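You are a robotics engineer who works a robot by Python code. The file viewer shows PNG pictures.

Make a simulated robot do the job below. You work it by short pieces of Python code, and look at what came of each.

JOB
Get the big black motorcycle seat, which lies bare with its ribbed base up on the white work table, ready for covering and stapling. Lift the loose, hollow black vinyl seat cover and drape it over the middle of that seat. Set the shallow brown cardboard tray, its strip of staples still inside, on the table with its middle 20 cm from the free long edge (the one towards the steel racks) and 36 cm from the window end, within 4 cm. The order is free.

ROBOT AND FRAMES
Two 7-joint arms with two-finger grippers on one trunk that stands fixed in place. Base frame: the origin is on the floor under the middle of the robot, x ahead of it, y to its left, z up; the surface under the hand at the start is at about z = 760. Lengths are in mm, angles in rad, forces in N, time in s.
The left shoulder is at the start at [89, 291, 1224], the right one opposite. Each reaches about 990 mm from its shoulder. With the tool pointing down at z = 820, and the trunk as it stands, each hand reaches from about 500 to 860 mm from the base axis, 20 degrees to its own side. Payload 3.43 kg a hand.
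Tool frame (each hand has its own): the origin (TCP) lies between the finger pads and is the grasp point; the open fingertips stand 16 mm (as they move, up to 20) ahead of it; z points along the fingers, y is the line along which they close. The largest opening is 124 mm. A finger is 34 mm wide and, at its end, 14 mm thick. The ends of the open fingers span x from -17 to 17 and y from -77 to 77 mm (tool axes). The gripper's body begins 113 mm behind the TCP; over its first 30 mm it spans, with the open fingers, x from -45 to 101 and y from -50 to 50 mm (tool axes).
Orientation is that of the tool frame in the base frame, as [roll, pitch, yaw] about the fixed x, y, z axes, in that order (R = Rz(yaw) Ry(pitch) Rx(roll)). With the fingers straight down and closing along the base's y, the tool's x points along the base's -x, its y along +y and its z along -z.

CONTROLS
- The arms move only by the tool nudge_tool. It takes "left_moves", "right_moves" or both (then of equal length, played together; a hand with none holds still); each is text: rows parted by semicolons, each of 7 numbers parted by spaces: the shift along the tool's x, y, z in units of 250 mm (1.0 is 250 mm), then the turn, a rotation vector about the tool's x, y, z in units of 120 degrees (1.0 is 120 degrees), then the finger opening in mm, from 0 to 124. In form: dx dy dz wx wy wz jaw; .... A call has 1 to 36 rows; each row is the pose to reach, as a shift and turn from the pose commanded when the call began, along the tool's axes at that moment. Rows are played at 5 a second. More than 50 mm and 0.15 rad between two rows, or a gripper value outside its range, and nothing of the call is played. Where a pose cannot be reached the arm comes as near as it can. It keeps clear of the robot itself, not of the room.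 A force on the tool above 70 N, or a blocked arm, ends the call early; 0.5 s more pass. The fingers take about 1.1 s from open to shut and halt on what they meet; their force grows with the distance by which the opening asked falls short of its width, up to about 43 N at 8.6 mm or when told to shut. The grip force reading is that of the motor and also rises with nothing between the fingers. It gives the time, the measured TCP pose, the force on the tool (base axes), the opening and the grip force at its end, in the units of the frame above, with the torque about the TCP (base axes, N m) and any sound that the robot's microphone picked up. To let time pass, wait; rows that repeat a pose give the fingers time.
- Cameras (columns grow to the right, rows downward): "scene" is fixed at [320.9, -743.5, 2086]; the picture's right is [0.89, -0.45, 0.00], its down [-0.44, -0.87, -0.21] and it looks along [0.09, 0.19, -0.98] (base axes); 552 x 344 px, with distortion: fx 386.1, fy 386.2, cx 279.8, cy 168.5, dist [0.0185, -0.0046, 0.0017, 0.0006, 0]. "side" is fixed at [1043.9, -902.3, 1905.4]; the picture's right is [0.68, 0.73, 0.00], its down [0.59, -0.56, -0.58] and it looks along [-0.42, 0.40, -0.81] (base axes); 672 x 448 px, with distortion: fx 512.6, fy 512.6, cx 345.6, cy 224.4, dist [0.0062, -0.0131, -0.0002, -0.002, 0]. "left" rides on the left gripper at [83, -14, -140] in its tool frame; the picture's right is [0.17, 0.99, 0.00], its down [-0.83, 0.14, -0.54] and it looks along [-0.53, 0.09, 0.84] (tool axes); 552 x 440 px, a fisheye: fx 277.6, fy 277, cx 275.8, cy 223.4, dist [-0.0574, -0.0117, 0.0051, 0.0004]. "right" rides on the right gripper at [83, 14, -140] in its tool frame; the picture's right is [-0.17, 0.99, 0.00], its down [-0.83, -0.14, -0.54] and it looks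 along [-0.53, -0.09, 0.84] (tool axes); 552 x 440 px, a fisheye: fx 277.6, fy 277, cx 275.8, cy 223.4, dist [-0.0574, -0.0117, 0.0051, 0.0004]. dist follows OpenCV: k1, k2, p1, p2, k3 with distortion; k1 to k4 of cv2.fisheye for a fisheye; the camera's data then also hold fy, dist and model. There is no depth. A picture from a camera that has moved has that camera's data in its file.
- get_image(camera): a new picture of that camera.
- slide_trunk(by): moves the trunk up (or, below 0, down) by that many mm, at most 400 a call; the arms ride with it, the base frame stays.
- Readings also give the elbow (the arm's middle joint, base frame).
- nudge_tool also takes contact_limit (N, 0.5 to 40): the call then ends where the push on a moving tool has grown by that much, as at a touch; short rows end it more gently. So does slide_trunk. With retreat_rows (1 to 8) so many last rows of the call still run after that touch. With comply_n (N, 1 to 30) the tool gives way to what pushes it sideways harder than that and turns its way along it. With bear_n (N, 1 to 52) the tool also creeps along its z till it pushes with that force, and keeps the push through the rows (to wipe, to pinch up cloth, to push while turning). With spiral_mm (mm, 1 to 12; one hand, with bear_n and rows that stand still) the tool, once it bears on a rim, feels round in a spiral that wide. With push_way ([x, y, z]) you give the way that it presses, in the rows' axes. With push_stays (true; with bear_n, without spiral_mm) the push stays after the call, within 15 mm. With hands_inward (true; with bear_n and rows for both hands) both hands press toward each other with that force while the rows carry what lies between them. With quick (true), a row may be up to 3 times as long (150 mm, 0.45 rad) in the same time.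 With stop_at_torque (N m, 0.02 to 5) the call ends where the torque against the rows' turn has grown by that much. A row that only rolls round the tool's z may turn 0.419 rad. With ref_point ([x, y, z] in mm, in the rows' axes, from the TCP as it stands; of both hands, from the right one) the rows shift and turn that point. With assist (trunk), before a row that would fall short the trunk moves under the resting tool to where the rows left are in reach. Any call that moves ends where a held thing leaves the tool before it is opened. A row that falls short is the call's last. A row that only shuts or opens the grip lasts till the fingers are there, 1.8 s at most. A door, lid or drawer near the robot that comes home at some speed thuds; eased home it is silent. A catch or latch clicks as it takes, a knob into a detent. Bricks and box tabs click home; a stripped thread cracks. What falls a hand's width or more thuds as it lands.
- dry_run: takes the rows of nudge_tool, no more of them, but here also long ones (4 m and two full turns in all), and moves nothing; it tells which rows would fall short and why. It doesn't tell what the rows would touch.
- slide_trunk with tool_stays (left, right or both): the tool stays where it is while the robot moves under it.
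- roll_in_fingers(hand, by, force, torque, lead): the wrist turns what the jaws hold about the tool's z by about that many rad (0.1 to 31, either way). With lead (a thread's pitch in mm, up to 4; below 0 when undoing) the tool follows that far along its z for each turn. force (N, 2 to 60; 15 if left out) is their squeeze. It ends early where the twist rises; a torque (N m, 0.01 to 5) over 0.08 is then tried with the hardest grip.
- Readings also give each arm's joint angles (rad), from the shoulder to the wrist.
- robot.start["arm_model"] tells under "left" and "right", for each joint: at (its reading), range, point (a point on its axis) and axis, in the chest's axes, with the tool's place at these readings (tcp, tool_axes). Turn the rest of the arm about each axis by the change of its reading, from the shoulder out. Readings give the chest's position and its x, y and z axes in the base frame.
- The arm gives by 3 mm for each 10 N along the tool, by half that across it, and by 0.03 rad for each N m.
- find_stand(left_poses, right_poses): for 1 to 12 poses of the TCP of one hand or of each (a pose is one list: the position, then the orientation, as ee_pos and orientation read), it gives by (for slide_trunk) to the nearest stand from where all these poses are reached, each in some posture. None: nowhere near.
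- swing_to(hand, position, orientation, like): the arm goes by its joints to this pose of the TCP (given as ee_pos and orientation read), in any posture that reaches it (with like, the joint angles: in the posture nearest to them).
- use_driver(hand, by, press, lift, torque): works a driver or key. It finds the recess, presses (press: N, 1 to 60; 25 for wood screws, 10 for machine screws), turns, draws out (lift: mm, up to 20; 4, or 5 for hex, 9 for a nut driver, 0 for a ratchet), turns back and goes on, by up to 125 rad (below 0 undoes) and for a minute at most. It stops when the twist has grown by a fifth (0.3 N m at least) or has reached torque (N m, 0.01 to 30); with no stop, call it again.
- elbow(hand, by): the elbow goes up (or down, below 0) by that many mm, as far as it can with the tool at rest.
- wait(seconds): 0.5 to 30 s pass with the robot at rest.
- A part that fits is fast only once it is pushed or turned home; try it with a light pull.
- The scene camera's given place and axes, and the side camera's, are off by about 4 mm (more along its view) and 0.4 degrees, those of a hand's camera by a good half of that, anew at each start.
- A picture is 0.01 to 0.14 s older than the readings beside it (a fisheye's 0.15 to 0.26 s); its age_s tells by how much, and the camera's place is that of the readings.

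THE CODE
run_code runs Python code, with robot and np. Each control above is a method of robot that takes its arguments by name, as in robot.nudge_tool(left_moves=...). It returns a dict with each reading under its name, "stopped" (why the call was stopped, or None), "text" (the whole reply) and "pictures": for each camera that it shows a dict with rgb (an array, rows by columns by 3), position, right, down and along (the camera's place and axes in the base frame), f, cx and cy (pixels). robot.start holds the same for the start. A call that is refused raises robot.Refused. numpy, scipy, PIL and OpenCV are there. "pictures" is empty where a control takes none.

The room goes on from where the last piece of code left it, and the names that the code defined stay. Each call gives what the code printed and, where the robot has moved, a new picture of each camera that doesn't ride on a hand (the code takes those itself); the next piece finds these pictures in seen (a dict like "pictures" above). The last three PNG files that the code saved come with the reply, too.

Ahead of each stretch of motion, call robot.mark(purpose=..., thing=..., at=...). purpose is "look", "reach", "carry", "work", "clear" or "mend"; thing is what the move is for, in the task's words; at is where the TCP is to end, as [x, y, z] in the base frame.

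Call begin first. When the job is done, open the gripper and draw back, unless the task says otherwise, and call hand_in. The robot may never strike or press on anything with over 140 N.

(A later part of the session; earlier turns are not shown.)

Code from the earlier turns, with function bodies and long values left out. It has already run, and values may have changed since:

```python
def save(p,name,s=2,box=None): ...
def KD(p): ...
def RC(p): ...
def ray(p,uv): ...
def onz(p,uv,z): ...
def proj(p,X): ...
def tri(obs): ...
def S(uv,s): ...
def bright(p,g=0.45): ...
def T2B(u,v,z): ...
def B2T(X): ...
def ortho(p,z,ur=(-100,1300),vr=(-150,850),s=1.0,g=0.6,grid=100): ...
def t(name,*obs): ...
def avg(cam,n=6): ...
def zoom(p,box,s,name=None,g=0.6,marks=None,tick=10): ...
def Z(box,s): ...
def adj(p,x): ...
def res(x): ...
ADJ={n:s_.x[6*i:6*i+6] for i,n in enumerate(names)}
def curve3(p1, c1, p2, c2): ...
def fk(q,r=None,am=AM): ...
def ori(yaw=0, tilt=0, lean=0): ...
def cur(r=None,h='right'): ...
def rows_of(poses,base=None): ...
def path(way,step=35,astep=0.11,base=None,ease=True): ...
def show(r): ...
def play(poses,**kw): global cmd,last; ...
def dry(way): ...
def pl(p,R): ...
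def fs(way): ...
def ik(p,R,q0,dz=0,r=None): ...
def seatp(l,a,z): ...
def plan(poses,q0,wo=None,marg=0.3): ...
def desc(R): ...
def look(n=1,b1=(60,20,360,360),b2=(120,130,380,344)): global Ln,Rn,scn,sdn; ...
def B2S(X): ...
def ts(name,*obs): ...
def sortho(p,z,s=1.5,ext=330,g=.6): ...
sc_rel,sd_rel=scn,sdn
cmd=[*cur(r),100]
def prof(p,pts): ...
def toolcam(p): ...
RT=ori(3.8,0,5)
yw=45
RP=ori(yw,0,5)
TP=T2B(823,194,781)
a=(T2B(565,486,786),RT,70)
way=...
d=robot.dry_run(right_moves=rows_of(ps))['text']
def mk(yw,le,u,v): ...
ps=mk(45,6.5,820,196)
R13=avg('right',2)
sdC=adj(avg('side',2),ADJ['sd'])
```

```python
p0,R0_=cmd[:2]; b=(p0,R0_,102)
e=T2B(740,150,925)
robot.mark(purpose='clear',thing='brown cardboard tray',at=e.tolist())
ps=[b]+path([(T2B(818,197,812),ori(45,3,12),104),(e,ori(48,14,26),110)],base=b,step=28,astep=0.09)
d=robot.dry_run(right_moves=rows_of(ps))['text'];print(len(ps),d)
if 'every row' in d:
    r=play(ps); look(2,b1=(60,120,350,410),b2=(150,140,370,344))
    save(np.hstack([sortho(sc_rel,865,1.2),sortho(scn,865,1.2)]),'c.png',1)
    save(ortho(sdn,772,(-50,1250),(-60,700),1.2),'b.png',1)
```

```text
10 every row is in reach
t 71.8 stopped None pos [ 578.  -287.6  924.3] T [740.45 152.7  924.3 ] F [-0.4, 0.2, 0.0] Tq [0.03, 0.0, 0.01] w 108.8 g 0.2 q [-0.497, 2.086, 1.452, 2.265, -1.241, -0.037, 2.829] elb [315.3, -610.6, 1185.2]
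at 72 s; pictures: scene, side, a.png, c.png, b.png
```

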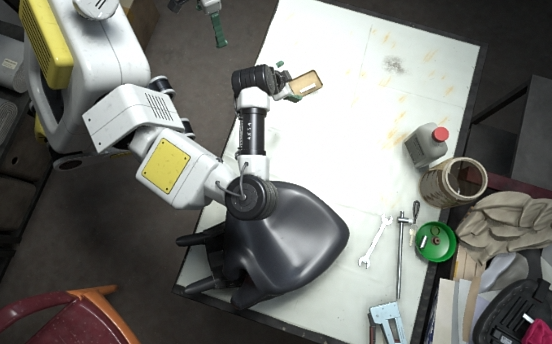

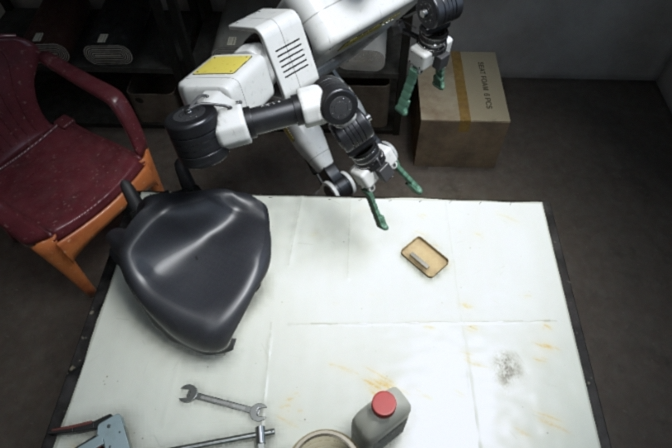

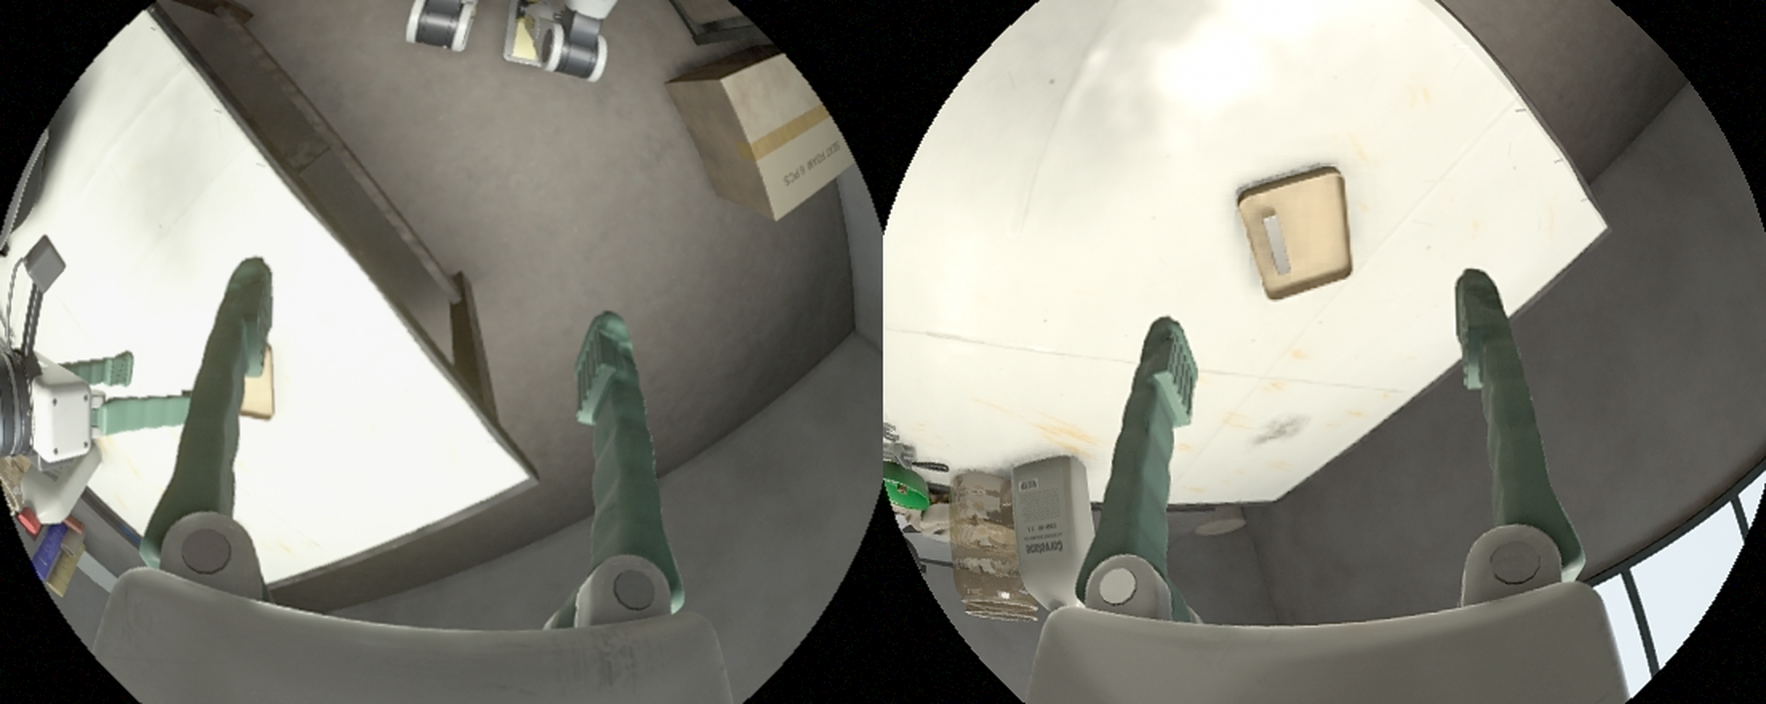

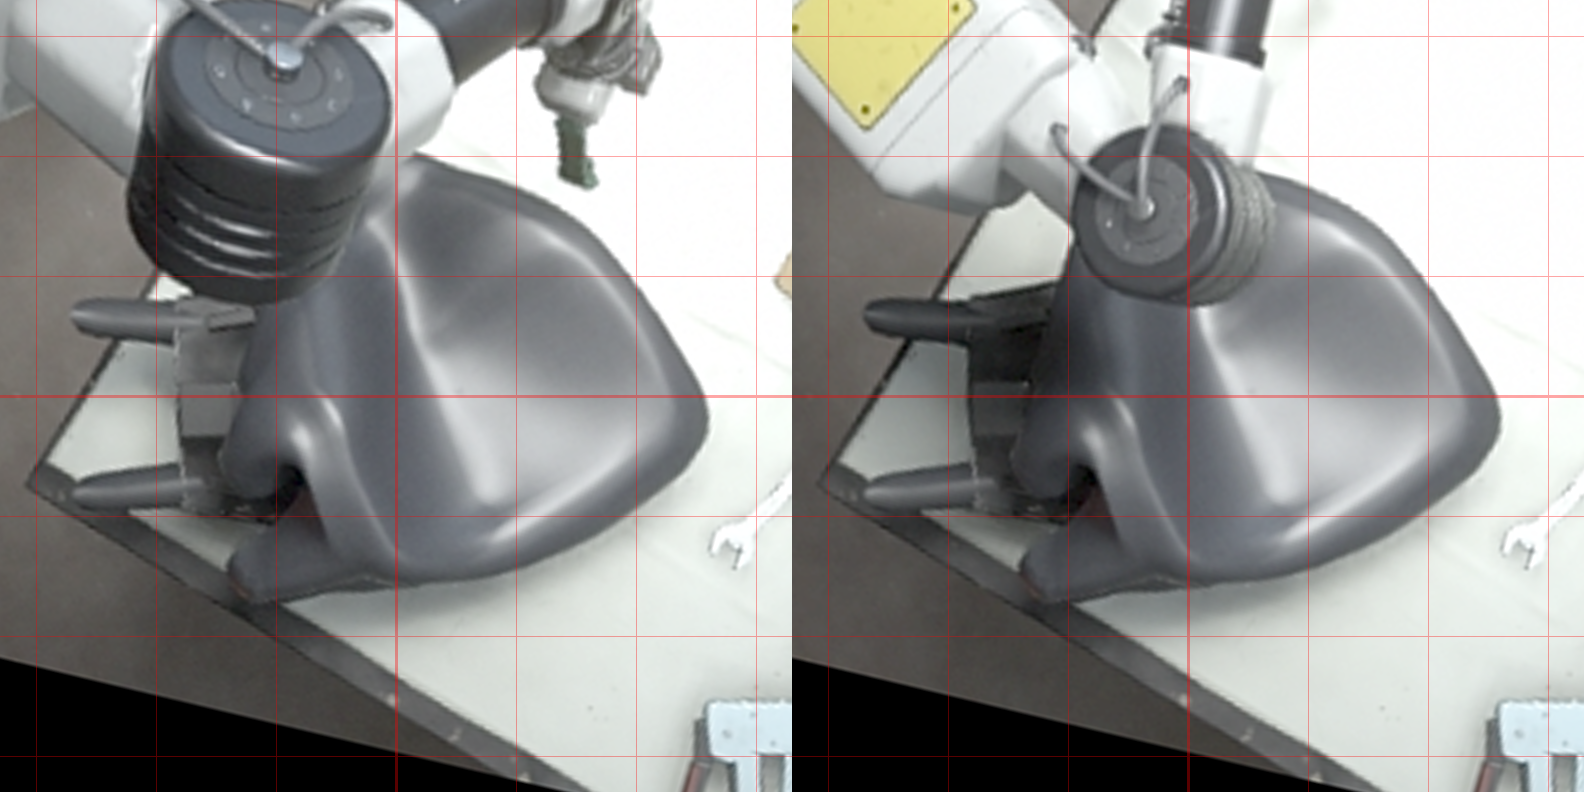

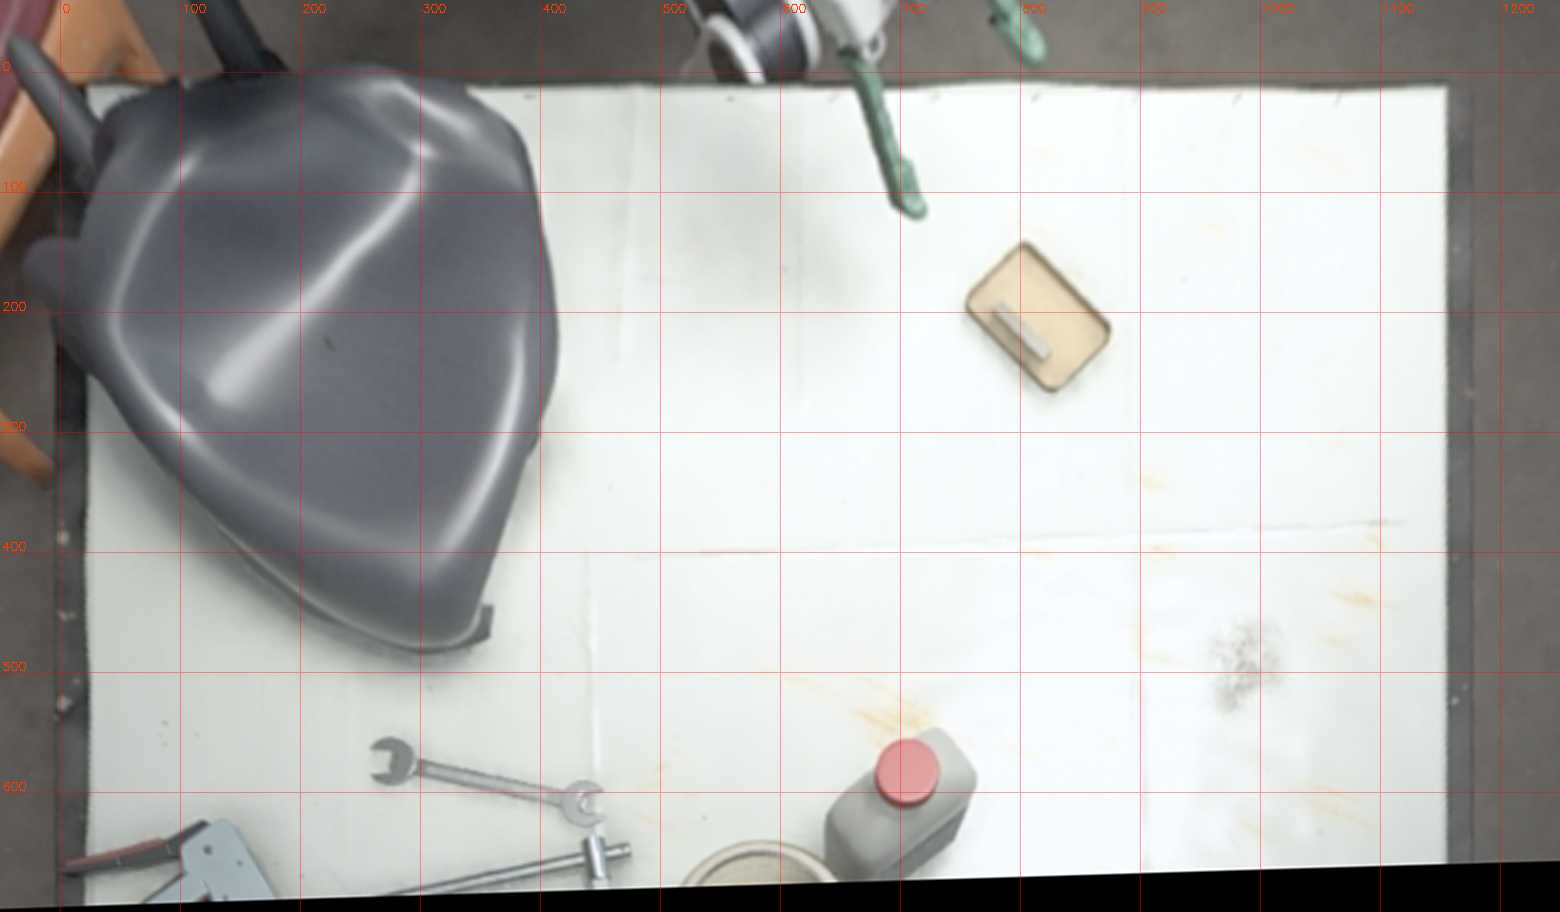

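Request:
hand_in()

```text
Handed in.
```

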